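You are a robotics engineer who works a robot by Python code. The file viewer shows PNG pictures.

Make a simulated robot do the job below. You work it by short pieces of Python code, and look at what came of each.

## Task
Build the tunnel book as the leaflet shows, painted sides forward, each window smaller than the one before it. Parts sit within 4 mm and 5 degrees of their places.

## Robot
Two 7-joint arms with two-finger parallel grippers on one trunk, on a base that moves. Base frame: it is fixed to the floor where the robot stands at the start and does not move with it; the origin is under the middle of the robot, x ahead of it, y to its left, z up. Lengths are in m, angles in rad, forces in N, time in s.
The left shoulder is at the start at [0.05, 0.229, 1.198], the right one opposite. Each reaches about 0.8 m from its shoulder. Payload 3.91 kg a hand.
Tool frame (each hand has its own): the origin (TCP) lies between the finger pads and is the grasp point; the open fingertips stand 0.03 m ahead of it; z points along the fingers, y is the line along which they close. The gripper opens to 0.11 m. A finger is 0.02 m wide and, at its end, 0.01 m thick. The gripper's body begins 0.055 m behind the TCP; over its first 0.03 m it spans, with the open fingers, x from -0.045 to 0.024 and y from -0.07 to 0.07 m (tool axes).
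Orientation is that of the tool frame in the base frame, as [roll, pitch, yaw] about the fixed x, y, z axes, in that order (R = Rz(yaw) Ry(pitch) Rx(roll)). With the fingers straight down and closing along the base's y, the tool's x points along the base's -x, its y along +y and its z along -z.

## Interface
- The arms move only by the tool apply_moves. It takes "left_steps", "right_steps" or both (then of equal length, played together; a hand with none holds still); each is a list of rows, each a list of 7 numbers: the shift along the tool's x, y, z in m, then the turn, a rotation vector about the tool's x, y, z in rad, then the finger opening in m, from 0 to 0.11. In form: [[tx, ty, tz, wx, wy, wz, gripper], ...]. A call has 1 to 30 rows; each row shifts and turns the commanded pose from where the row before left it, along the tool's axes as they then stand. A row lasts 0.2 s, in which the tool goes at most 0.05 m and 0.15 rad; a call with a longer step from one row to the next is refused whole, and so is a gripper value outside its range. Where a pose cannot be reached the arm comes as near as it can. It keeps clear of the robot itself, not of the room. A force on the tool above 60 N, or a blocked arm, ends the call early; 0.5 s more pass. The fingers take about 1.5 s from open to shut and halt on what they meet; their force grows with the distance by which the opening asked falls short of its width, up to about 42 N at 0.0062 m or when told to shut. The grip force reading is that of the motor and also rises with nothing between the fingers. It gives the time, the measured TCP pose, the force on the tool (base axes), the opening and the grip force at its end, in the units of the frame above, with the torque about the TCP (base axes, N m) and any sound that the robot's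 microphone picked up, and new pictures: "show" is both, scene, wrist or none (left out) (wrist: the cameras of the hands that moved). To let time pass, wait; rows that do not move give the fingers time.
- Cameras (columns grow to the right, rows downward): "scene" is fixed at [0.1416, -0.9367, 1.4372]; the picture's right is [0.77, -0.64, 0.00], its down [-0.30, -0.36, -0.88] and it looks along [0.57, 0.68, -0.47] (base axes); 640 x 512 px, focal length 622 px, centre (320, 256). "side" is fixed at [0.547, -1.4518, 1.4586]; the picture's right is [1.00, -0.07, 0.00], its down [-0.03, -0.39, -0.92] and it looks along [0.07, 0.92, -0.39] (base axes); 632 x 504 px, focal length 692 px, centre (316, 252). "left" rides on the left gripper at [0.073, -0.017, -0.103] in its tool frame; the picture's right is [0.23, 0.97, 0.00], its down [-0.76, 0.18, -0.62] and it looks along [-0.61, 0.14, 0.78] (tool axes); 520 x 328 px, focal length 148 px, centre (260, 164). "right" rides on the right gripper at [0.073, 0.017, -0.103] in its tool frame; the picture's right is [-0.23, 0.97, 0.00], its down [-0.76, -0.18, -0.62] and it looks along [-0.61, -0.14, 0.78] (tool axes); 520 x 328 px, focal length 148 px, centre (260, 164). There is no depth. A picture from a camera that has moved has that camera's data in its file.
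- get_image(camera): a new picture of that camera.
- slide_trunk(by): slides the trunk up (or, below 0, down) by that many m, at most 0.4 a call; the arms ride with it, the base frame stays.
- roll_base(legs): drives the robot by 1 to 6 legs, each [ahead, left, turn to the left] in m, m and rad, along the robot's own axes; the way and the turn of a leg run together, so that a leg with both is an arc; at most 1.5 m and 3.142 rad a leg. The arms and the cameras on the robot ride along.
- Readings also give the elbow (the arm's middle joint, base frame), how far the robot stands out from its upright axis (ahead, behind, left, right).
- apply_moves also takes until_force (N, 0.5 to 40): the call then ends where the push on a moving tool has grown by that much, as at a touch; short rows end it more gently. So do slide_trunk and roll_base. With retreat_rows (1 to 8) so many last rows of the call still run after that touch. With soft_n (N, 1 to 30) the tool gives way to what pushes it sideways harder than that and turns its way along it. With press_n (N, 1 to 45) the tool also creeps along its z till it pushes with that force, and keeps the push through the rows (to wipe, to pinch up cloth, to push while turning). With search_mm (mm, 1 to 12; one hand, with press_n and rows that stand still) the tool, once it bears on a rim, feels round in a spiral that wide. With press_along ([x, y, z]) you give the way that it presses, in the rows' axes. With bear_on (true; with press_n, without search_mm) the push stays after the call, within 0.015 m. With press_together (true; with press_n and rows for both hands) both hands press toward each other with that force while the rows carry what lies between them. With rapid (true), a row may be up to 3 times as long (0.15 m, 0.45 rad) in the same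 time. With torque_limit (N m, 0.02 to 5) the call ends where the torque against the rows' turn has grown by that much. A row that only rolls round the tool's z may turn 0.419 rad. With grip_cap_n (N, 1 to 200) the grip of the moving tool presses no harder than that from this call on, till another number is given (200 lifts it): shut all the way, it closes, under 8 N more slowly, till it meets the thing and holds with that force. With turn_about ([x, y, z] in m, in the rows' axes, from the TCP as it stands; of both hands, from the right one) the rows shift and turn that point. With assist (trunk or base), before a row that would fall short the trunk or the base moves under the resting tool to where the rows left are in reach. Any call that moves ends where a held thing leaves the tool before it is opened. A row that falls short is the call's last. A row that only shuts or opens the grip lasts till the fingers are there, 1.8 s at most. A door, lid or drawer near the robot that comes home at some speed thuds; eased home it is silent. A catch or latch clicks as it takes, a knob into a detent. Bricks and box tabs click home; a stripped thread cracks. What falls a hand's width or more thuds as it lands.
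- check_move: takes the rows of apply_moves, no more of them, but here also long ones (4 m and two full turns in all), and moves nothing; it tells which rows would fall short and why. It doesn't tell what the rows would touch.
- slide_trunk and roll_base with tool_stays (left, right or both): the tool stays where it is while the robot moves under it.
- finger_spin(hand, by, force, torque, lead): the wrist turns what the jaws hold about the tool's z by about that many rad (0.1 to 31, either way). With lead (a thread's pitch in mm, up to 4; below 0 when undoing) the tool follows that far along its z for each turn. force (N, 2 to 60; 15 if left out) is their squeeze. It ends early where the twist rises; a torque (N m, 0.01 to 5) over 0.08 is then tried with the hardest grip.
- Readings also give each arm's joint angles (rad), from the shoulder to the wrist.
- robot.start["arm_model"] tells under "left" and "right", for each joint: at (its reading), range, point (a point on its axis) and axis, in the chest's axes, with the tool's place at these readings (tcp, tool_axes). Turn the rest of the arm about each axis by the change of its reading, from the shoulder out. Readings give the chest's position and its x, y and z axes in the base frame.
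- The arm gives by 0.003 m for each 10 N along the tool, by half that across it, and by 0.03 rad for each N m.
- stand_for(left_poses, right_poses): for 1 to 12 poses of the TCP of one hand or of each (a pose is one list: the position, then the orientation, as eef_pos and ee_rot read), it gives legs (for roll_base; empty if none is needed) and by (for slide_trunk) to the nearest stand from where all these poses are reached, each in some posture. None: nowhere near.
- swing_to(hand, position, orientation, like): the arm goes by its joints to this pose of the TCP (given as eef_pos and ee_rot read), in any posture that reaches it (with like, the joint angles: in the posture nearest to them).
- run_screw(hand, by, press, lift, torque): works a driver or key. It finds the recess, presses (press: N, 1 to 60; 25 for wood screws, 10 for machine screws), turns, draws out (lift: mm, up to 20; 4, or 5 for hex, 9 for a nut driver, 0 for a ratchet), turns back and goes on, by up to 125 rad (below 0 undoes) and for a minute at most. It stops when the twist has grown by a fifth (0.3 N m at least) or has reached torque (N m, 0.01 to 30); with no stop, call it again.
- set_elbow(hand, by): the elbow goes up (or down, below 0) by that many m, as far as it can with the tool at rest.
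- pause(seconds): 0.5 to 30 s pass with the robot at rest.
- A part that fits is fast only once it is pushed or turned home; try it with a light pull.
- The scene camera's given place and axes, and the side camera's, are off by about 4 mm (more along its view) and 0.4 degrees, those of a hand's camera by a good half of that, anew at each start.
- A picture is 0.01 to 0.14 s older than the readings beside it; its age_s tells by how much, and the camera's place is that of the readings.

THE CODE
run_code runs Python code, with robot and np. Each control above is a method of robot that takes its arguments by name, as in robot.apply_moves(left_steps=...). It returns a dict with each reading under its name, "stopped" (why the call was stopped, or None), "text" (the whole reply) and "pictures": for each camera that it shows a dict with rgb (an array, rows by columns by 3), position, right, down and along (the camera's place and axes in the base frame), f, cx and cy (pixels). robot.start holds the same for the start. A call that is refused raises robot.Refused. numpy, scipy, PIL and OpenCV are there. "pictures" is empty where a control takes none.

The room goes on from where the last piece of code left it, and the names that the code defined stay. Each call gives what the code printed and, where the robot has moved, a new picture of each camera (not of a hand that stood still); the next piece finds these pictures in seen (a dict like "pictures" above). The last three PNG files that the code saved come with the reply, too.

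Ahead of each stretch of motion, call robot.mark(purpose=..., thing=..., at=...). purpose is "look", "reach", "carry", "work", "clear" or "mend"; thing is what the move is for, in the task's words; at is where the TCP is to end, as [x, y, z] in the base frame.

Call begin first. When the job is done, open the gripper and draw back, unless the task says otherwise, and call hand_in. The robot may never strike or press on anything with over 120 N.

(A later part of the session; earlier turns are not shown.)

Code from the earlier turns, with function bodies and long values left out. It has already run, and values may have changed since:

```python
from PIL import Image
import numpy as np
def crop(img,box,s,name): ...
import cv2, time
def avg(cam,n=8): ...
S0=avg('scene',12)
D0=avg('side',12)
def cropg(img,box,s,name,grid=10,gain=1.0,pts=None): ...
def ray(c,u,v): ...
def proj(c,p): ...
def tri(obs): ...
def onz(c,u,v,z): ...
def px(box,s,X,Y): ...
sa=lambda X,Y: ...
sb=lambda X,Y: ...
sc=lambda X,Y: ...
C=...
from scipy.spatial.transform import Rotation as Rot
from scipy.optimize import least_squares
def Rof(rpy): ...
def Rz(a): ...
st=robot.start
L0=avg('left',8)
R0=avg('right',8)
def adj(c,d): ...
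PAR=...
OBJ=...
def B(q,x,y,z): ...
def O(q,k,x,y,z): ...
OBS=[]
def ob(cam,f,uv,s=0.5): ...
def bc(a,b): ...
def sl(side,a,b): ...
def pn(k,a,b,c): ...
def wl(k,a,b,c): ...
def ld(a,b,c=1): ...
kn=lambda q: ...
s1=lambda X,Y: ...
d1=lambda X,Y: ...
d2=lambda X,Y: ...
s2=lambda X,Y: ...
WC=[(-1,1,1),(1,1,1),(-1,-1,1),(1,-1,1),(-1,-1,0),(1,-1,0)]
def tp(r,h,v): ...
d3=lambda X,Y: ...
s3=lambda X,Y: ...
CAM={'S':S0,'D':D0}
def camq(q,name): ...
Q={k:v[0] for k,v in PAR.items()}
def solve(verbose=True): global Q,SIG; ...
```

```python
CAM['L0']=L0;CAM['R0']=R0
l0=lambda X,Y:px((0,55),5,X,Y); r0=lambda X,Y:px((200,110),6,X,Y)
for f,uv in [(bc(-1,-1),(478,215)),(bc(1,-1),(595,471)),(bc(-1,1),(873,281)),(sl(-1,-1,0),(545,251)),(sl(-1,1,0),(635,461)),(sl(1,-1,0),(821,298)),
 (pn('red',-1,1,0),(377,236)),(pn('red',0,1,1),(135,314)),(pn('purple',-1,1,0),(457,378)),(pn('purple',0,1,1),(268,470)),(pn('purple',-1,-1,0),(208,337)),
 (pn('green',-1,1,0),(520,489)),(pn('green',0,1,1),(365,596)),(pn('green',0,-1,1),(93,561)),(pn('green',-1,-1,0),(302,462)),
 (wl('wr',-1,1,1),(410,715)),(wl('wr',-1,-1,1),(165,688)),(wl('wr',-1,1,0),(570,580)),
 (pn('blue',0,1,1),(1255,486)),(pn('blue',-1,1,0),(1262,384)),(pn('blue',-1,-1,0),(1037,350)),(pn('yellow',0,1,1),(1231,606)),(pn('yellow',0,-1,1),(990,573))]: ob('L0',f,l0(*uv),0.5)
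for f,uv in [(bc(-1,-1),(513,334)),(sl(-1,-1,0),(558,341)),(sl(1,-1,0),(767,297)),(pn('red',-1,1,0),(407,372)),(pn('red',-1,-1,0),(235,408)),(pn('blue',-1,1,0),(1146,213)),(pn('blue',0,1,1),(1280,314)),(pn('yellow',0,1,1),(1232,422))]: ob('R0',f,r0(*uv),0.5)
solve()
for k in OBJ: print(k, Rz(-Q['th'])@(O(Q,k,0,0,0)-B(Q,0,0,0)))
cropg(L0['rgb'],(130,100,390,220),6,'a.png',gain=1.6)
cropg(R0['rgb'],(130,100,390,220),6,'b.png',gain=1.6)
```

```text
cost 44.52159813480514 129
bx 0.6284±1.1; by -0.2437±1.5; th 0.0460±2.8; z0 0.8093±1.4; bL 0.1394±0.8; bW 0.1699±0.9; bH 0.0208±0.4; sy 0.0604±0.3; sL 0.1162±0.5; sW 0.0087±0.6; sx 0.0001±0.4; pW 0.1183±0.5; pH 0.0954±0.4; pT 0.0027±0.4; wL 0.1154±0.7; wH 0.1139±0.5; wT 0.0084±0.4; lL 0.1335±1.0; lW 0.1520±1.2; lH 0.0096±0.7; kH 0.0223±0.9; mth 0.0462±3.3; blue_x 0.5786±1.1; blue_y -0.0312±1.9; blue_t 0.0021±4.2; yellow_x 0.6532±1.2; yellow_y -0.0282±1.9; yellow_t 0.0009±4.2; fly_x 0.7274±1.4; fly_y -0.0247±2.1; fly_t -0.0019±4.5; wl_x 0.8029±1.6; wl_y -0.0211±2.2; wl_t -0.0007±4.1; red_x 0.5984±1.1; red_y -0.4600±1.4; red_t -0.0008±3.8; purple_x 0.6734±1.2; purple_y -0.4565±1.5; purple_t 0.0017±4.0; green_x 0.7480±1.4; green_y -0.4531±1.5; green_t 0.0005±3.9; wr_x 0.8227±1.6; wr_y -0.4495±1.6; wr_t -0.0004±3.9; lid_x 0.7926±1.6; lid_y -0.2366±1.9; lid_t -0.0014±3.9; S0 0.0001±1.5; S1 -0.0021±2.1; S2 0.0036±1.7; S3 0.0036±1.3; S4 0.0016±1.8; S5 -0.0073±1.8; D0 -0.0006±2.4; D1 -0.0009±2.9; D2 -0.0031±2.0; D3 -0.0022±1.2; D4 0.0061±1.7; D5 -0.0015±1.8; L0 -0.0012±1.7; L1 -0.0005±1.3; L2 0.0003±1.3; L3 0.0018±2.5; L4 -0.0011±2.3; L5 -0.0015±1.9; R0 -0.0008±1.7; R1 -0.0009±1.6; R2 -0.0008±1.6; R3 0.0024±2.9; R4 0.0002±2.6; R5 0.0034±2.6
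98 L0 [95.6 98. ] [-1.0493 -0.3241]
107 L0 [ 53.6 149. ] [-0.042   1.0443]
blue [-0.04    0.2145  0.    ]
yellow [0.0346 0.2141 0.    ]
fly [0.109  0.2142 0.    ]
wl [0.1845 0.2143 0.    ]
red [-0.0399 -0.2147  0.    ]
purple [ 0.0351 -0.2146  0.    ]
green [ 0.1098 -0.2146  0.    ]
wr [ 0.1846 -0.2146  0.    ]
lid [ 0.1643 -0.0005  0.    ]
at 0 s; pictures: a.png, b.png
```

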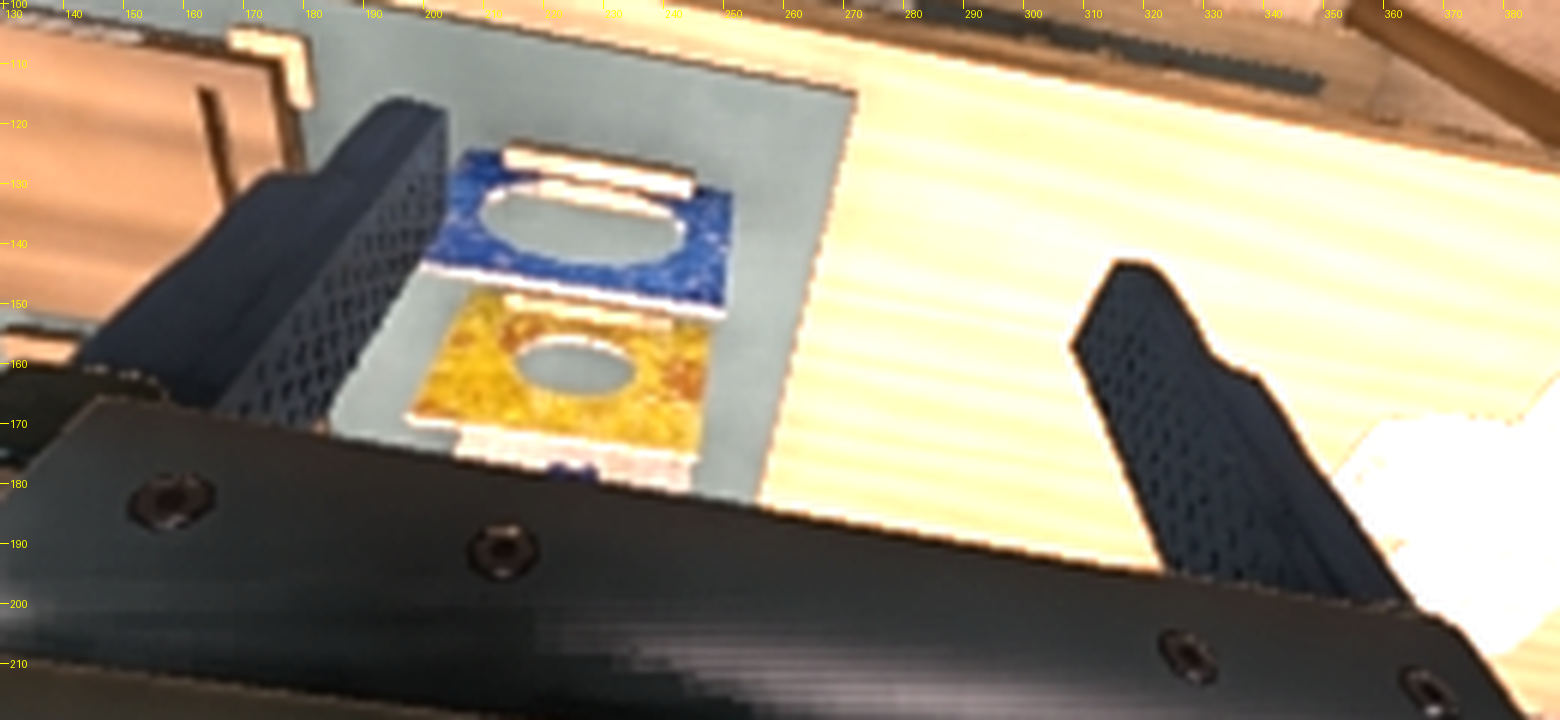

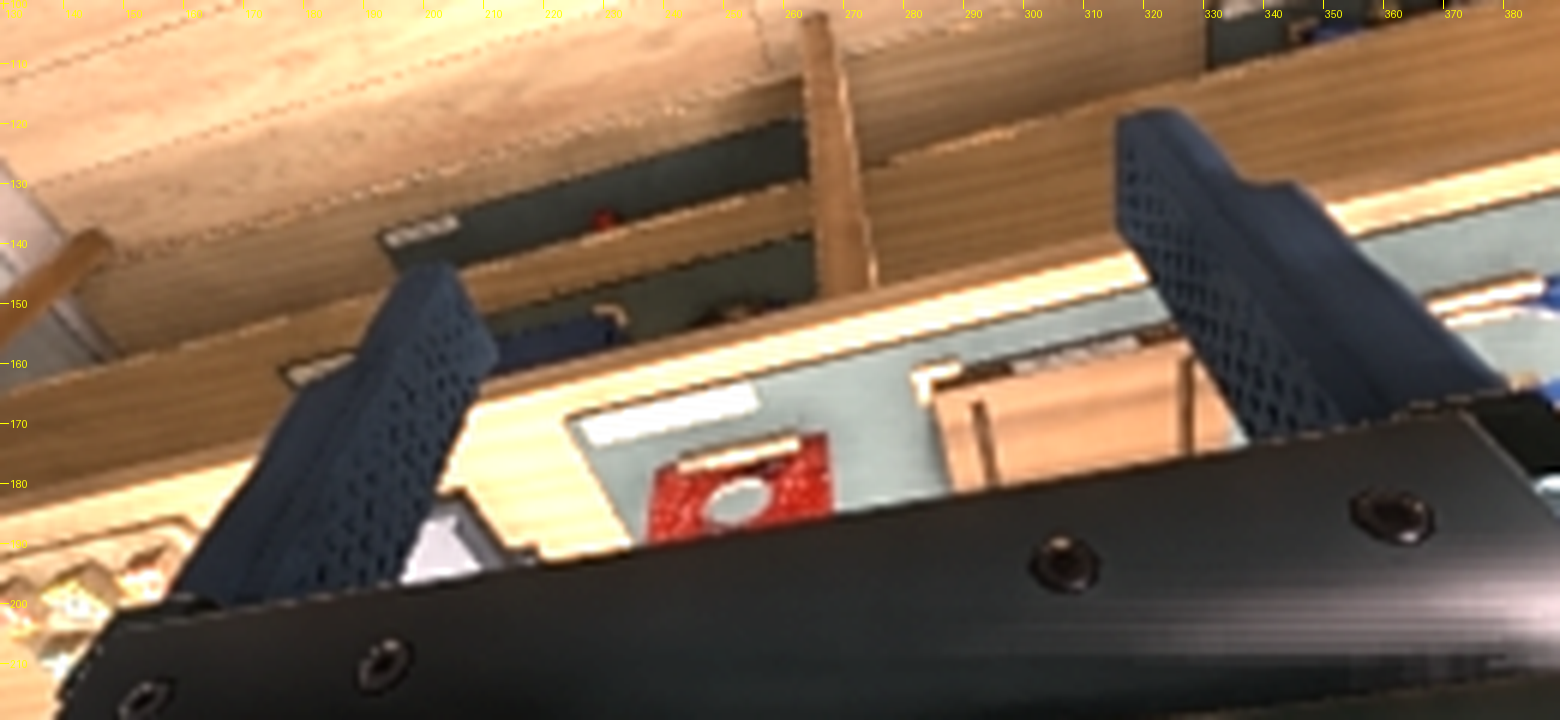

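```python
from scipy.ndimage import map_coordinates, gaussian_filter1d
def samp(c,pts):
    uv=proj(c,pts); g=c['rgb'].astype(float)
    return np.stack([map_coordinates(g[...,i],[uv[...,1]-0.5,uv[...,0]-0.5],order=3,mode='nearest') for i in range(3)],-1)
def rect(c,o,a,b,ra,rb,st=0.0002):
    A,Bb=np.meshgrid(np.arange(*ra,st),np.arange(*rb,st)); return samp(c,o+A[...,None]*a+Bb[...,None]*b)
cS=camq(Q,'S')
ims=[]
for k in('wr','wl'):
    o=O(Q,k,-Q['wT']/2,0,0); Rk=Rz(Q['mth'])
    im=rect(cS,o,-Rk[:,1],-Rk[:,2],(-0.07,0.07),(-0.125,0.01)); ims.append(im)
    prof=im[100:200].mean((0,2))
    from scipy.signal import find_peaks
    pk,_=find_peaks(-prof,prominence=15); print(k,np.round(-70+pk*0.2,1))
Image.fromarray(np.clip(np.hstack(ims)*1.3,0,255).astype(np.uint8)).save('a.png')
th=Q['th']
def pose(p,phi): return [float(x) for x in p]+[np.pi,0.0,float((phi+np.pi)%(2*np.pi)-np.pi)]
K=lambda x,y,z:B(Q,x,y,z)
lp=[pose(K(0.185,0.215,0.115),th+np.pi/2),pose(K(0.185,0.215,0.17),th+np.pi/2),pose(K(0,0.06,0.12),th+np.pi),pose(K(0,0.06,0.2),th+np.pi),pose(K(-0.04,0.215,0.11),th+np.pi/2),pose(K(0.04,0,0.25),th+np.pi/2),pose(K(0.04,0,0.13),th+np.pi/2),pose(K(-0.024,0,0.13),th+np.pi/2),pose(K(0.11,0.215,0.24),th+np.pi/2)]
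rp=[pose(K(0.185,-0.215,0.115),th-np.pi/2),pose(K(0.185,-0.215,0.17),th-np.pi/2),pose(K(0,-0.06,0.12),th+np.pi),pose(K(0,-0.06,0.2),th+np.pi),pose(K(-0.04,-0.215,0.11),th-np.pi/2),pose(K(0.04,0,0.25),th-np.pi/2),pose(K(-0.04,0,0.13),th-np.pi/2),pose(K(0.165,0,0.045),th+np.pi),pose(K(0.165,0,0.19),th+np.pi),pose(K(0,0,0.17),th+np.pi)]
r=robot.stand_for(left_poses=lp,right_poses=rp); print(r)
print(robot.start['text'])
```

```text
wr [-55.8 -44.8 -39.2 -27.  -21.4  -8.8  -3.4   9.2  27.   32.4  45.2  58.8]
wl [-55.4 -46.4 -37.2 -27.2 -18.4 -10.4   8.2  26.6  34.   44.8  65.2]
{'stopped': None, 'text': 'legs: [[0.225, -0.15, 0.0]]\nby: 0.0', 'legs': [[0.225, -0.15, 0.0]], 'by': 0.0, 'pictures': {}}
time_s: 0.0
left_eef_pos: [0.4634, 0.0252, 1.0757]
left_ee_rot: [3.14, 0.001, 3.141]
left_force: [-0.3, -0.8, -0.4]
left_moment: [-0.01, -0.02, 0.01]
left_grip_width: 0.1101
left_grip_force: 0.1
left_joint angles: [1.726, 0.305, -1.557, 1.543, -1.426, 1.635, -1.899]
left_elbow: [0.3468, 0.3032, 1.2425]
right_eef_pos: [0.2897, -0.3632, 1.1383]
right_ee_rot: [3.142, 0.0, 3.141]
right_force: [0.8, -0.3, 0.2]
right_moment: [0.01, -0.02, -0.01]
right_grip_width: 0.11
right_grip_force: 0.1
right_joint angles: [0.956, 1.497, -0.428, 2.232, 1.883, -2.011, 0.78]
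right_elbow: [0.0868, -0.5357, 1.196]
trunk travel left (down, up): [-0.418, 0.085]
robot x, y, heading: [0.0003, 0.0003, -0.001]
stands out: [0.508, 0.295, 0.36, 0.602]
chest position: [0.0006, 0.0012, 1.1972]
chest axes: [[1.0, 0.0, 0.0], [0.0, 1.0, 0.0], [0.0, 0.0, 1.0]]
at 0 s; pictures: scene, side, a.png
```

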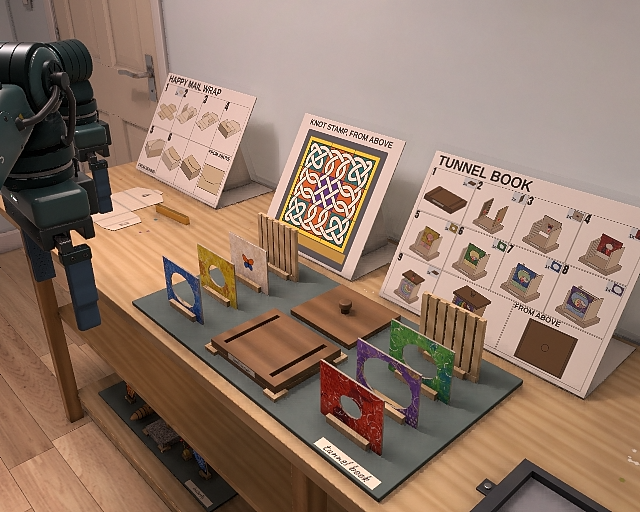

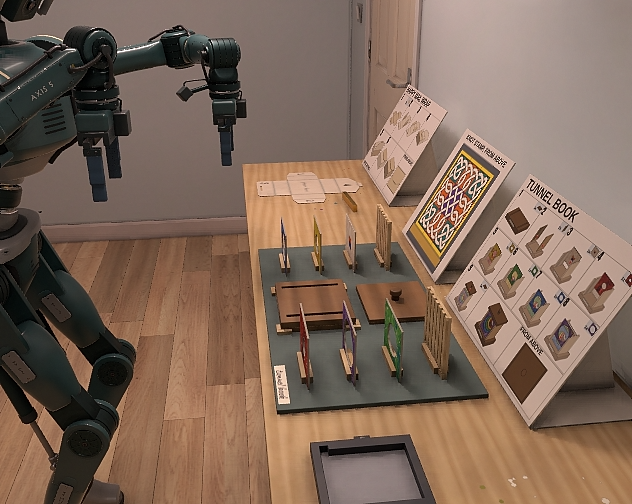

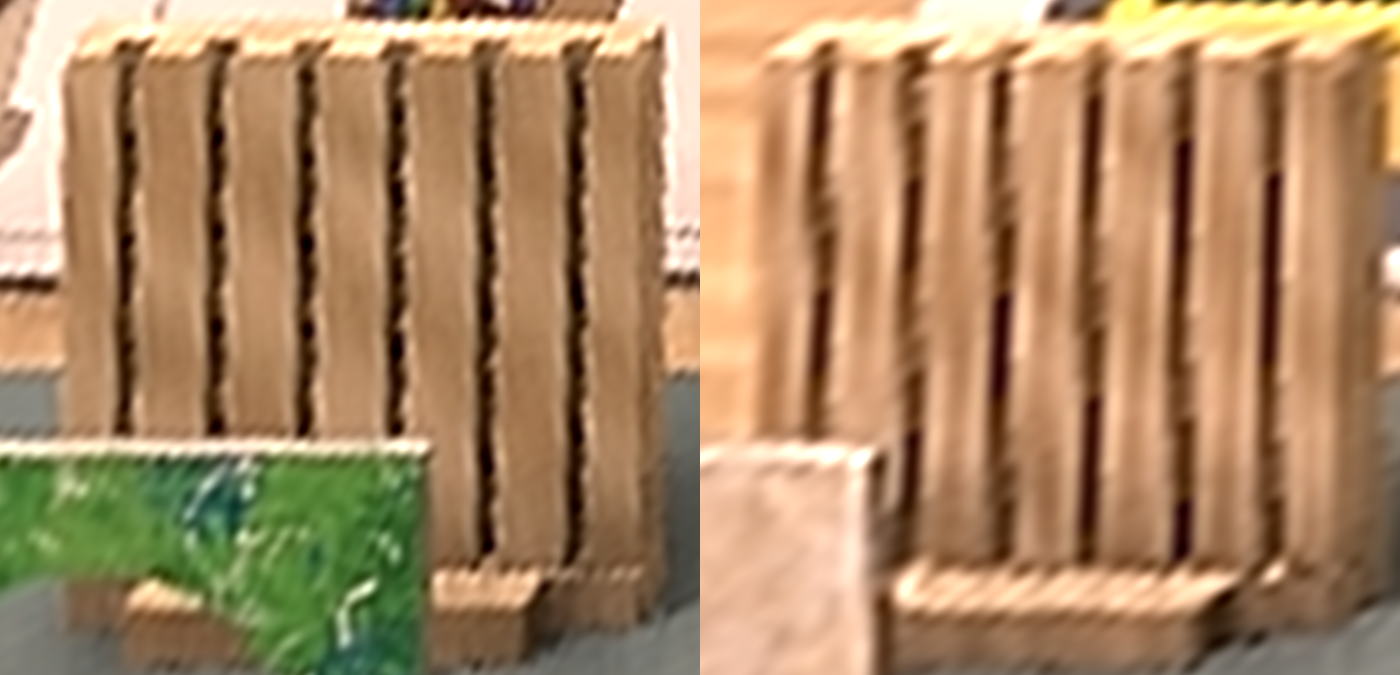

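```python
cS=camq(Q,'S');cD=camq(Q,'D');cL=camq(Q,'L0');cR=camq(Q,'R0')
print('leg foot',onz(cR,265.5,102,0),onz(cL,199,64,0))
print('leg',tri([(cR,(265.5,102)),(cL,(199,64))]))
print('wheel',onz(cR,305,19,0.05),onz(cR,305,19,0.0),onz(cR,305,19,0.1))
print('table edge',onz(cS,200,375,0.803),onz(cS,330,485,0.803),onz(cD,262,340,0.803))
print('leaflet',tri([(cS,(379,295)),(cD,(445,297))]),tri([(cS,(436,151)),(cD,(529,175))]),tri([(cS,(584,398)),(cD,(531,428))]))
print('knot',tri([(cS,(351,281)),(cD,(436,283))]),tri([(cS,(406,141)),(cD,(514,161))]))
def ony(c,u,v,y):
    o,d=ray(c,u,v);return o+d*(y-o[1])/d[1]
print('knee',ony(cD,136,360,0.0),ony(cD,136,360,0.1),'base',ony(cD,124,495,0.0),ony(cD,124,495,0.2))
print('shelf',tri([(cS,(210,511)),(cR,(193,138))]))
cropg(R0['rgb'],(0,0,520,200),3,'a.png',grid=20,gain=1.3)
cropg(D0['rgb'],(0,200,300,504),4,'b.png',grid=20,gain=1.5)
```

```text
leg foot [ 0.5673 -0.3777  0.    ] [ 0.5755 -0.3678  0.    ]
leg (array([ 0.5799, -0.3794, -0.0388]), [array([-0.02,  0.22]), array([ 0.1 , -0.24])])
wheel [ 0.156 -0.059  0.05 ] [ 0.1535 -0.047   0.    ] [ 0.1586 -0.071   0.1   ]
table edge [ 0.5069 -0.2032  0.803 ] [ 0.5197 -0.508   0.803 ] [ 0.5265 -0.3451  0.803 ]
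leaflet (array([ 0.8981, -0.2186,  0.8083]), [array([ 0.09, -1.12]), array([-0.36,  0.97])]) (array([ 1.0485, -0.2068,  1.0615]), [array([-0.04,  0.39]), array([ 0.14, -0.43])]) (array([ 0.9271, -0.6325,  0.8012]), [array([-0.04,  0.38]), array([ 0.2 , -0.38])])
knot (array([ 0.9   , -0.1362,  0.8012]), [array([ 0.03, -0.44]), array([-0.11,  0.36])]) (array([ 1.043 , -0.134 ,  1.0669]), [array([ 0.02, -0.53]), array([-0.09,  0.46])])
knee [0.2168 0.     0.5596] [0.1941 0.1    0.4979] base [0.1414 0.     0.1486] [ 0.0857  0.2    -0.0313]
shelf (array([ 0.3402, -0.5365,  0.9262]), [array([ 4.38, -4.42]), array([-0.87, -2.42])])
at 0 s; pictures: a.png, b.png
```

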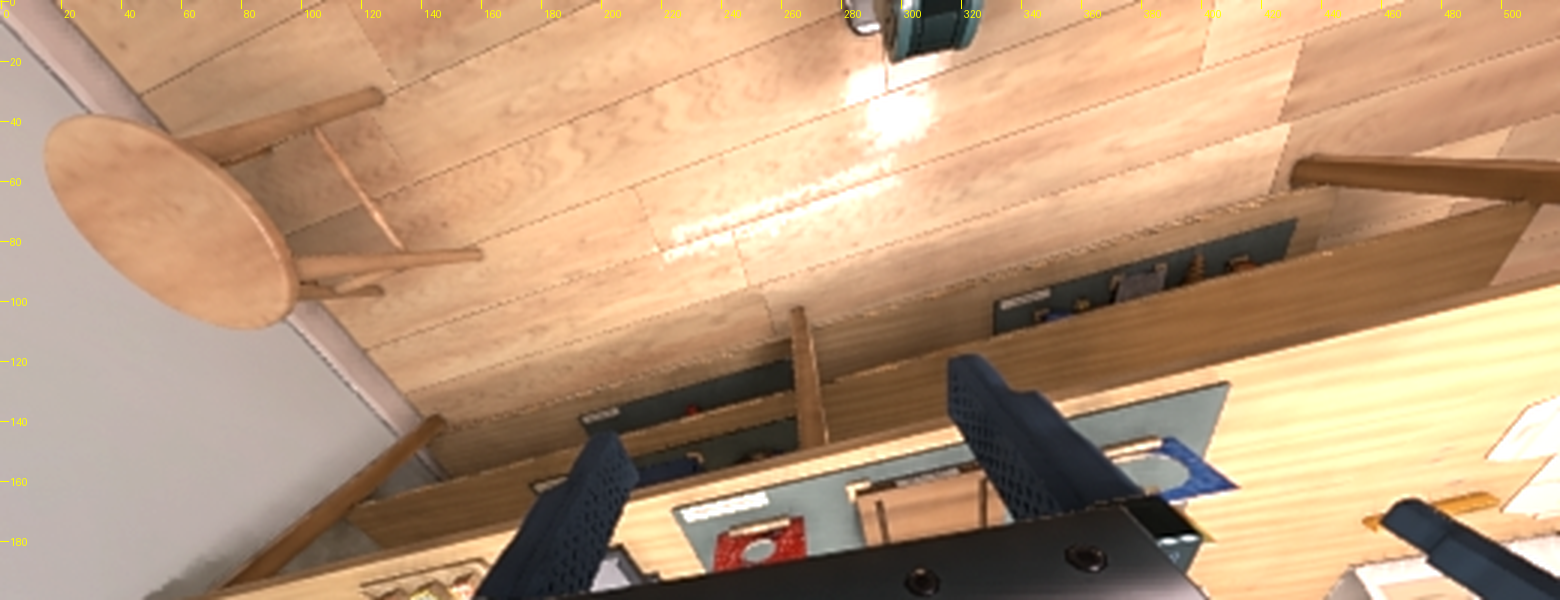

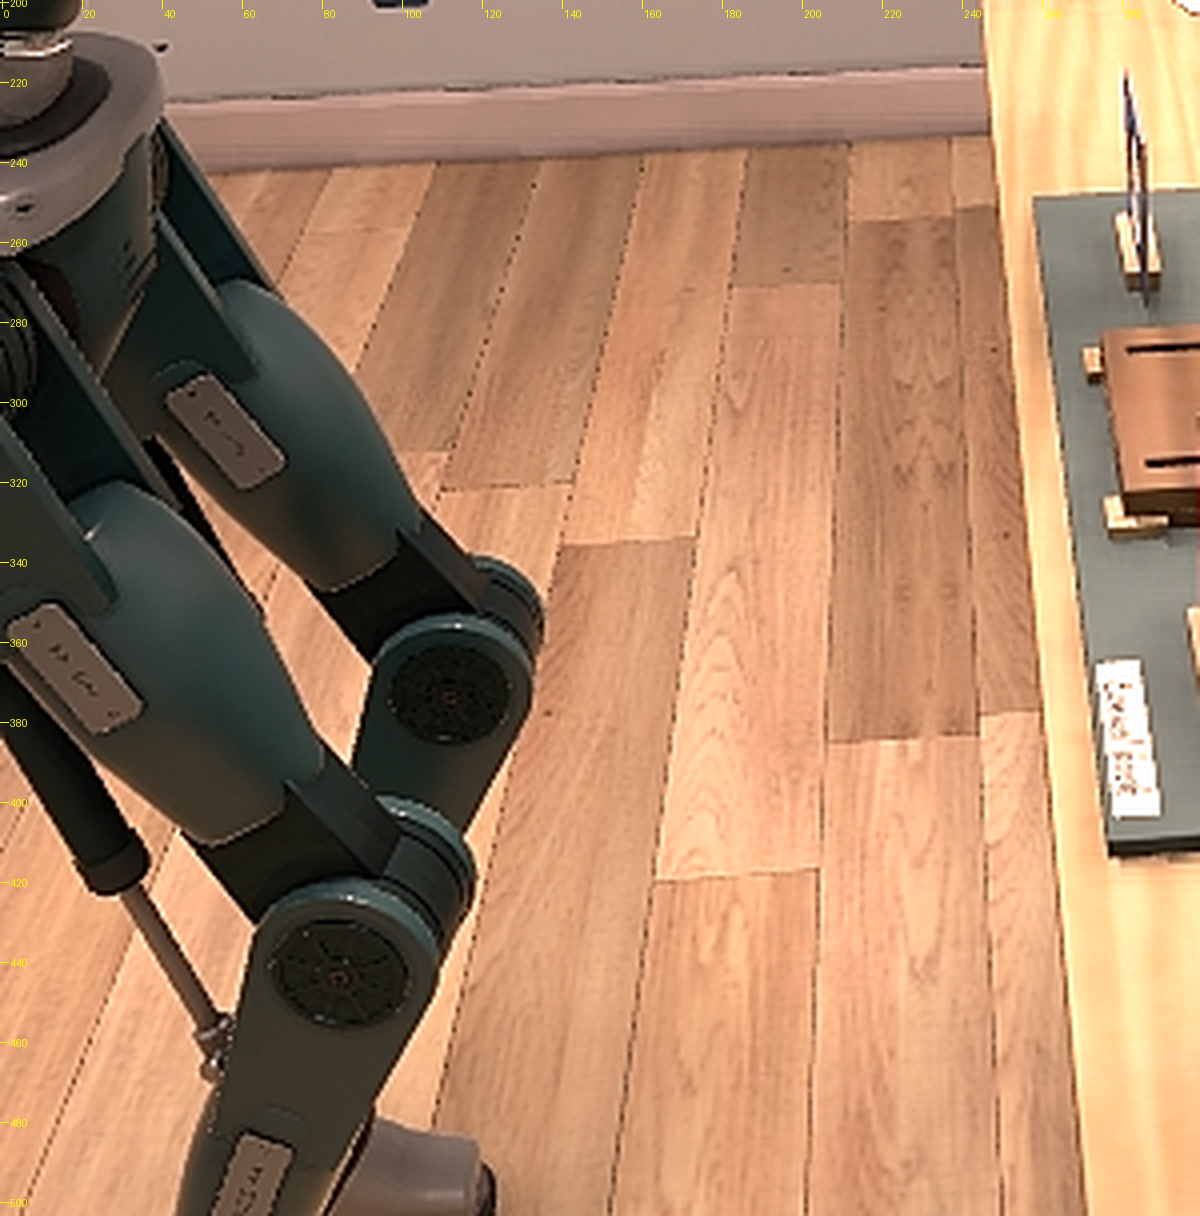

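```python
def show(r):
    for h in('left','right'):
        if h+'_eef_pos' in r:
            p=np.array(r[h+'_eef_pos']); R=Rof(r[h+'_ee_rot'])
            pk=Rz(-Q['th'])@(p-B(Q,0,0,0))
            print(h,'pos',p,'kit',np.round(pk*1000,1),'rot',r[h+'_ee_rot'],'F',r[h+'_force'],'M',r[h+'_moment'],'w',r[h+'_grip_width'],'gf',r[h+'_grip_force'])
    print('stopped:',r['stopped'],'t',r.get('time_s'))
    for l in r['text'].split('\n'):
        if not any(l.startswith(s) for s in('left_','right_','time_s','trunk travel','stands out','chest')): print('  |',l)
robot.mark(purpose='reach',thing='side walls of the tunnel book',at=[0.703,-0.185,1.076])
last=robot.roll_base(legs=[[0.24,-0.21,0.0]])
print(last['text'])
```

```text
time_s: 2.8
left_eef_pos: [0.7051, -0.1801, 1.077]
left_ee_rot: [-3.141, -0.001, -3.139]
left_force: [-0.4, 0.4, 0.7]
left_moment: [0.0, -0.03, 0.0]
left_grip_width: 0.1101
left_grip_force: 0.0
left_joint angles: [1.726, 0.305, -1.557, 1.543, -1.426, 1.635, -1.899]
left_elbow: [0.5872, 0.0953, 1.244]
right_eef_pos: [0.5329, -0.5698, 1.1375]
right_ee_rot: [3.141, 0.001, -3.138]
right_force: [0.9, 0.3, 0.3]
right_moment: [0.01, -0.01, -0.03]
right_grip_width: 0.11
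right_grip_force: 0.0
right_joint angles: [0.956, 1.497, -0.428, 2.232, 1.883, -2.011, 0.78]
right_elbow: [0.3267, -0.7436, 1.1939]
trunk travel left (down, up): [-0.418, 0.085]
robot x, y, heading: [0.2425, -0.2079, 0.002]
stands out: [0.508, 0.295, 0.359, 0.603]
chest position: [0.2411, -0.207, 1.1976]
chest axes: [[1.0, 0.0036, -0.0001], [-0.0036, 1.0, 0.0002], [0.0001, -0.0002, 1.0]]
at 3 s; pictures: scene, right, left, side
```

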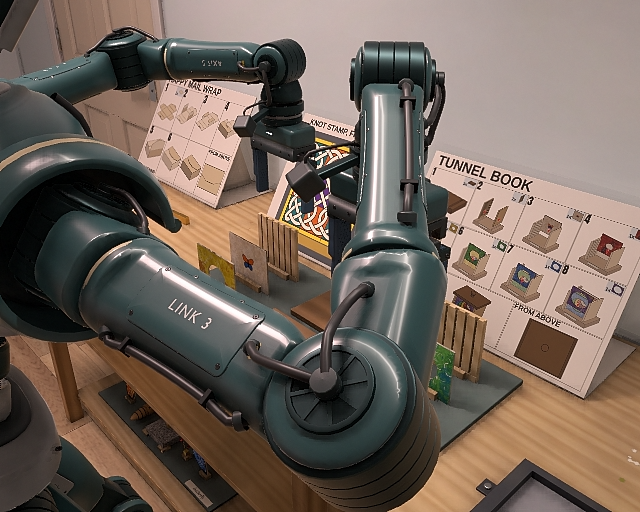

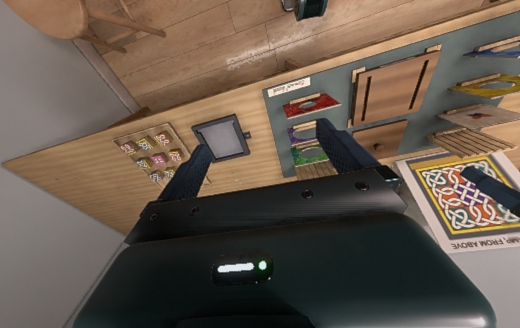

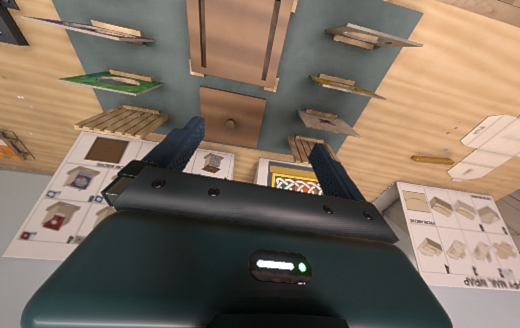

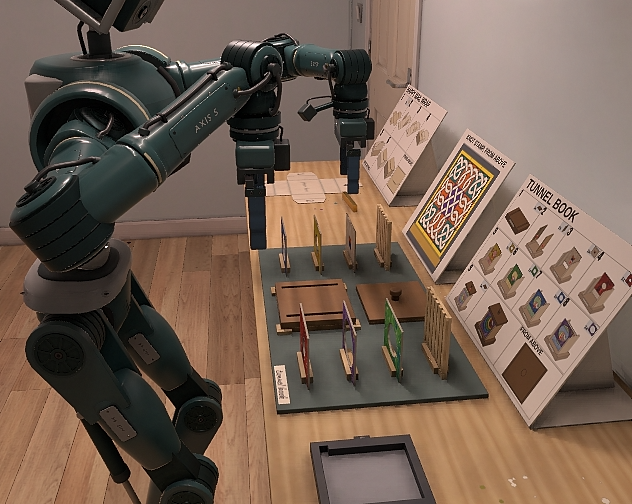

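```python
src=r'''
import numpy as np, itertools
from scipy.spatial.transform import Rotation as Rot
from scipy.ndimage import map_coordinates, gaussian_filter
from PIL import Image, ImageDraw
def rv(v):
    v=np.asarray(v,float); t=np.sqrt(v@v)
    Kx=np.array([[0,-v[2],v[1]],[v[2],0,-v[0]],[-v[1],v[0],0]])
    if t<1e-9: return np.eye(3)+Kx
    return np.eye(3)+np.sin(t)/t*Kx+(1-np.cos(t))/t**2*Kx@Kx
class Fit:
    def __init__(s): s.P={};s.q={};s.im={};s.sig={}
    def par(s,n,m,sg,init=None):
        s.P[n]=(m,sg); s.q[n]=m if init is None else init
    def par6(s,n,sp,sr):
        sp=np.broadcast_to(sp,3);sr=np.broadcast_to(sr,3)
        for i in range(6): s.par(f'{n}{i}',0,sp[i] if i<3 else sr[i-3])
    @staticmethod
    def v6(q,n): return np.array([q[f'{n}{i}'] for i in range(6)])
    def cam(s,q,name):
        I=s.im[name];c=I['c'];k=I['kind'];d=s.v6(q,k)
        M=np.stack([c['right'],c['down'],c['along']],1);p=np.array(c['position'],float)
        if k in 'LR':
            p=p+M@d[:3];M=M@rv(d[3:])
            n=I['noise'];e=s.v6(q,n);t=I['tcp'];E=rv(e[3:]);p=t+e[:3]+E@(p-t);M=E@M
        else: p=p+d[:3];M=rv(d[3:])@M
        return dict(position=p,right=M[:,0],down=M[:,1],along=M[:,2],f=c['f'],cx=c['cx'],cy=c['cy'],rgb=c['rgb'])
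    @staticmethod
    def proj(c,p):
        d=p-c['position'];z=d@c['along']
        return np.stack([c['cx']+c['f']*(d@c['right'])/z,c['cy']+c['f']*(d@c['down'])/z],-1)
    @staticmethod
    def hit(o,P,box,eps=0.0004):
        c,R,h=box;a=(o-c)@R;b=(P-c)@R;d=b-a;h=np.maximum(h-eps,1e-5)
        with np.errstate(divide='ignore',invalid='ignore'):
            t1=(-h-a)/d;t2=(h-a)/d
        tn=np.minimum(t1,t2).max(-1);tf=np.maximum(t1,t2).min(-1)
        return (tn<tf)&(tn<1)&(tf>0)
    def edges(s,name,step=2.5):
        I=s.im[name];q=s.q;c=s.cam(q,name);bx={k:f(q) for k,f in I['boxes'].items()};out=[]
        H,W=c['rgb'].shape[:2]
        for k,b in bx.items():
            if k.startswith('_'): continue
            for ax in range(3):
                for sa,sb in itertools.product((-1,1),(-1,1)):
                    l0=np.zeros(3);o=[i for i in range(3) if i!=ax];l0[o[0]]=sa;l0[o[1]]=sb
                    if k.startswith('slot') and (ax==2 or l0[2]<0): continue
                    e=np.zeros(3);e[ax]=1
                    W3=lambda l:b[0]+(l*b[2])@b[1].T
                    ends=W3(np.array([l0-e,l0+e]))
                    if ((ends-c['position'])@c['along']).min()<0.02: continue
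                    uv=s.proj(c,ends);Ln=np.linalg.norm(uv[1]-uv[0])
                    if Ln<4.5: continue
                    n=max(1,min(60,int((Ln-3)/step)));m=1-3/Ln
                    l=l0+((np.arange(n)+.5)/n*2-1)[:,None]*m*e;P=W3(l);p=s.proj(c,P)
                    ok=(p[:,0]>4)&(p[:,0]<W-4)&(p[:,1]>4)&(p[:,1]<H-4)
                    for k2,b2 in bx.items():
                        if k2.startswith('slot'): continue
                        ok&=~s.hit(c['position'],P,b2,0.0004 if not k2.startswith('_') else -0.002)
                    if I.get('mask') is not None:
                        ok&=I['mask'][np.clip(p[:,1].astype(int),0,H-1),np.clip(p[:,0].astype(int),0,W-1)]
                    t=(uv[1]-uv[0])/Ln
                    for i in np.where(ok)[0]: out.append((k,l[i],p[i],t,(k,ax,sa,sb)))
        return out
    def measure(s,name,rng=1.5,sep=1.7,gmin=7):
        I=s.im[name];E=s.edges(name);g=I['c']['rgb'].astype(float)
        if not E: I['obs']={};return
        p=np.array([e[2] for e in E]);t=np.array([e[3] for e in E]);n=np.stack([-t[:,1],t[:,0]],1)
        ids={};eid=np.array([ids.setdefault(e[4],len(ids)) for e in E])
        D=p[None]-p[:,None];dn=(D*n[:,None]).sum(-1);dt=(D*t[:,None]).sum(-1)
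        near=(np.abs(dt)<2.2)&(eid[None]!=eid[:,None])&(np.abs(t@t.T)>0.8)
        gap=np.where(near,np.abs(dn),99).min(1)
        ss=np.arange(-rng-0.7,rng+0.71,0.1);tt=np.array([-1.2,-.6,0,.6,1.2])
        X=p[:,None,None]+ss[None,:,None,None]*n[:,None,None]+tt[None,None,:,None]*t[:,None,None]
        V=np.stack([map_coordinates(g[...,i],[X[...,1]-.5,X[...,0]-.5],order=3,mode='nearest') for i in range(3)],-1).mean(2)
        G=np.linalg.norm(V[:,10:]-V[:,:-10],axis=-1)/np.sqrt(3);sm=ss[5:-5];obs={}
        for i,e in enumerate(E):
            if gap[i]<sep or e[0] in I.get('skip',()): continue
            if I.get('filt') and not I['filt'](e): continue
            gi=G[i];pk=[j for j in range(1,len(gi)-1) if gi[j]>=gi[j-1] and gi[j]>gi[j+1] and gi[j]>gmin and abs(sm[j])<min(rng,gap[i]*0.55)]
            if not pk: continue
            j=max(pk,key=lambda j:gi[j]*np.exp(-0.5*(sm[j]/rng)**2))
            if gi[j]<0.4*gi.max(): continue
            d=sm[j]+0.1*0.5*(gi[j-1]-gi[j+1])/(gi[j-1]-2*gi[j]+gi[j+1])
            sg=np.hypot(0.45,6/gi[j])*(1.5 if gap[i]<3 else 1)*I.get('w',1)
            obs.setdefault(e[0],[]).append(np.r_[e[1],p[i]+d*n[i],n[i],sg])
        I['obs']={k:np.array(v) for k,v in obs.items()}
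    def res1(s,q,name):
        I=s.im[name];c=s.cam(q,name);r=[np.zeros(0)]
        for k,a in I.get('obs',{}).items():
            b=I['boxes'][k](q);p=s.proj(c,b[0]+(a[:,:3]*b[2])@b[1].T)
            r.append(((p-a[:,3:5])*a[:,5:7]).sum(1)/a[:,7])
        for f,uv,sg in I.get('pts',[]): r.append((s.proj(c,f(q))-uv)/sg)
        return np.concatenate(r)
    def solve(s,it=3,names=None,free=None):
        class T(dict):
            def __getitem__(d,k): d.used.add(k);return dict.__getitem__(d,k)
        names=names or list(s.im);K=[k for k in s.P if free is None or free(k)];ix={k:i for i,k in enumerate(K)}
        for _ in range(it):
            A=np.diag([1/s.P[k][1]**2 for k in K]);b=np.array([(s.P[k][0]-s.q[k])/s.P[k][1]**2 for k in K])
            for nm in names:
                q=T(s.q);q.used=set();r=s.res1(q,nm)
                if not len(r): continue
                U=[k for k in q.used if k in ix];J=np.zeros((len(r),len(U)));q=dict(s.q)
                for j,k in enumerate(U):
                    q[k]+=1e-6;J[:,j]=(s.res1(q,nm)-r)/1e-6;q[k]=s.q[k]
                w=1/(1+(r/1.0)**2);ii=[ix[k] for k in U]
                A[np.ix_(ii,ii)]+=J.T@(J*w[:,None]);b[ii]-=J.T@(w*r);s.im[nm]['rms']=(len(r),float(np.median(np.abs(r))))
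            d=np.linalg.solve(A,b)
            for k in K: s.q[k]+=d[ix[k]]
        s.C=np.linalg.inv(A);s.ix=ix;s.sig.update(zip(K,np.sqrt(np.diag(s.C))))
    def rep(s,ks): print('; '.join(f'{k} {s.q[k]*1000:.1f}±{s.sig.get(k,0)*1000:.1f}' for k in ks))
    def draw(s,name,box,sc,fn,gain=1.3,obs=True):
        I=s.im[name];a=np.clip(I['c']['rgb']*gain,0,255).astype(np.uint8)
        im=Image.fromarray(a).crop(box);im=im.resize((im.width*sc,im.height*sc),Image.LANCZOS);d=ImageDraw.Draw(im)
        T=lambda p:((p[0]-box[0])*sc,(p[1]-box[1])*sc)
        for e in s.edges(name):
            d.line([T(e[2]-e[3]*.7),T(e[2]+e[3]*.7)],fill=(0,255,255))
        if obs:
            for k,a in I.get('obs',{}).items():
                for r in a:
                    x,y=T(r[3:5]);d.ellipse([x-1.5,y-1.5,x+1.5,y+1.5],fill=(255,0,255))
        if fn: im.save(fn)
        return im
'''
open('fitlib.py','w').write(src); exec(src)
F=Fit()
for k in('bx','by','th','z0'): F.par(k,Q[k],0.01)
for k in('bL','bW','bH','sy','sL','sW','pW','pH','wL','wH','wT','lL','lW','lH'): F.par(k,Q[k],0.002)
F.par('pT',0.003,0.0003);F.par('rx0',-0.04,0.001);F.par('rdx',0.075,0.0005);F.par('ry',0.215,0.001);F.par('lx',0.165,0.002)
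for c in'SD':
    F.par6(c,0.004,0.006)
for c in'LR': F.par6(c,0.0022,0.0035)
for c in'SDLR':
    for i in range(6): F.q[f'{c}{i}']=Q[f'{c}{i}']
RACK=dict(blue=(0,1),yellow=(1,1),fly=(2,1),wl=(3,1),red=(0,-1),purple=(1,-1),green=(2,-1),wr=(3,-1))
for k in list(RACK)+['lid','base']:
    F.par(k+'_x',0,0.0003);F.par(k+'_y',0,0.0005);F.par(k+'_t',0,0.002)
for k in('base_x','base_y','base_t'): F.par(k,0,1e-6)
def KB(q,x,y,z,h,t=0):
    return (np.array([q['bx'],q['by'],q['z0']])+rv([0,0,q['th']])@np.array([x,y,z]),rv([0,0,q['th']+t]),np.array(h))
def rackbox(k):
    i,sg=RACK[k]
    def f(q):
        h=[q['wT']/2,q['wL']/2,q['wH']/2] if k[0]=='w' else [q['pT']/2,q['pW']/2,q['pH']/2]
        return KB(q,q['rx0']+i*q['rdx']+q[k+'_x'],sg*q['ry']+q[k+'_y'],h[2],h,q[k+'_t'])
    return f
BOX={k:rackbox(k) for k in RACK}
BOX['base']=lambda q:KB(q,0,0,q['bH']/2,[q['bL']/2,q['bW']/2,q['bH']/2])
BOX['slotL']=lambda q:KB(q,0,q['sy'],q['bH']-0.001,[q['sL']/2,q['sW']/2,0.001])
BOX['slotR']=lambda q:KB(q,0,-q['sy'],q['bH']-0.001,[q['sL']/2,q['sW']/2,0.001])
BOX['lid']=lambda q:KB(q,q['lx']+q['lid_x'],q['lid_y'],q['lH']/2,[q['lL']/2,q['lW']/2,q['lH']/2],q['lid_t'])
def const(b): return lambda q:b
for k,(i,sg) in RACK.items(): BOX['_r'+k]=const(KB(F.q,-0.04+0.075*i,sg*0.215,0.005,[0.012 if k[0]=='w' else 0.009,0.041,0.005]))
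for a in(-1,1):
    for b in(-1,1): BOX[f'_c{a}{b}']=const(KB(F.q,a*0.066,b*0.081,0.003,[0.012,0.012,0.004]))
def gripboxes(r,h):
    p=np.array(r[h+'_eef_pos']);R=Rof(r[h+'_ee_rot']);w=r[h+'_grip_width'];o={}
    def bb(x0,x1,y0,y1,z0,z1): return const((p+R@np.array([x0+x1,y0+y1,z0+z1])/2,R,np.abs([x1-x0,y1-y0,z1-z0])/2))
    for s in(-1,1):
        o[f'_{h}f{s}']=bb(-.011,.011,s*w/2,s*(w/2+.011),0,.031);o[f'_{h}g{s}']=bb(-.012,.012,s*w/2,s*(w/2+.018),-.056,.01)
    o[f'_{h}b']=bb(-.045,.026,-.074,.074,-.12,-.053)
    return o
def addim(name,kind,c,r,boxes,noise=None,**kw):
    bx=dict(boxes);bx.update(gripboxes(r,'left'));bx.update(gripboxes(r,'right'))
    I=dict(c=c,kind=kind,boxes=bx,**kw)
    if kind in'LR':
        I['tcp']=np.array(r[('left' if kind=='L' else 'right')+'_eef_pos']);I['noise']=noise or 'n'+name+'_'
        if I['noise']+'0' not in F.P: F.par6(I['noise'],0.0005,0.001)
    F.im[name]=I
L1=avg('left',8);R1=avg('right',8);D1=avg('side',8);r1=last
addim('S0','S',S0,st,BOX);addim('D0','D',D0,st,BOX);addim('L0','L',L0,st,BOX);addim('R0','R',R0,st,BOX);addim('L1','L',L1,r1,BOX);addim('R1','R',R1,r1,BOX)
for c,f,uv,s in OBS[92:98]: F.im[c+'0'].setdefault('pts',[]).append((f,uv,s*1.3))
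t=time.time()
for rng in(2,1.5,1.2):
    for n in F.im: F.measure(n,rng)
    F.solve(3)
print(time.time()-t,{n:I['rms'] for n,I in F.im.items()})
MAIN=['bx','by','th','z0','bL','bW','bH','sy','sL','sW','pW','pH','pT','wL','wH','wT','lL','lW','lH','rx0','rdx','ry','lx']
F.rep(MAIN);F.rep([f'{c}{i}' for c in'SDLR' for i in range(6)]);F.rep([k+s for k in list(RACK)+['lid'] for s in('_x','_y','_t')])
F.draw('L1',(40,0,430,175),4,'a.png');F.draw('R1',(260,30,520,180),6,'b.png');F.draw('S0',(150,200,500,470),4,'c.png')
```

```text
6.605337142944336 {'S0': (704, 0.15680224264388187), 'D0': (643, 0.25352629423122724), 'L0': (159, 0.2255405795857505), 'R0': (27, 0.47663274041144366), 'L1': (678, 0.22970939070601004), 'R1': (406, 0.23404361846710708)}
bx 628.5±0.8; by -243.2±1.3; th 47.7±1.4; z0 808.3±1.0; bL 139.1±0.3; bW 169.6±0.3; bH 21.9±0.2; sy 60.4±0.1; sL 115.8±1.0; sW 9.1±0.1; pW 118.2±0.4; pH 96.6±0.3; pT 3.1±0.1; wL 115.1±0.3; wH 115.2±0.3; wT 9.0±0.1; lL 134.1±0.4; lW 151.5±0.4; lH 10.6±0.2; rx0 -39.6±0.2; rdx 74.9±0.2; ry 214.6±0.4; lx 165.1±0.5
S0 -0.0±1.2; S1 -1.3±1.5; S2 2.7±1.1; S3 3.5±0.8; S4 0.0±1.1; S5 -6.8±1.5; D0 2.0±1.7; D1 -0.0±2.0; D2 -2.2±1.5; D3 -2.8±1.0; D4 5.5±1.1; D5 0.8±1.4; L0 -1.7±1.3; L1 1.0±0.9; L2 0.0±1.0; L3 5.6±1.6; L4 0.3±1.4; L5 -4.5±1.5; R0 0.8±1.3; R1 -1.4±1.2; R2 -2.0±1.1; R3 3.1±1.9; R4 -0.4±1.9; R5 -0.6±1.6
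blue_x -0.1±0.2; blue_y 0.0±0.4; blue_t -0.7±1.3; yellow_x 0.1±0.2; yellow_y 0.2±0.4; yellow_t 0.3±1.7; fly_x 0.1±0.2; fly_y 0.2±0.4; fly_t 0.3±1.9; wl_x -0.1±0.2; wl_y -0.1±0.3; wl_t 0.0±1.6; red_x -0.1±0.2; red_y -0.1±0.3; red_t -0.2±1.5; purple_x 0.1±0.2; purple_y 0.2±0.3; purple_t -0.4±1.3; green_x 0.1±0.2; green_y 0.2±0.3; green_t 0.1±1.4; wr_x -0.1±0.2; wr_y 0.1±0.3; wr_t -0.1±1.4; lid_x 0.0±0.3; lid_y 0.1±0.2; lid_t -0.3±1.5
at 3 s; pictures: a.png, b.png, c.png
```

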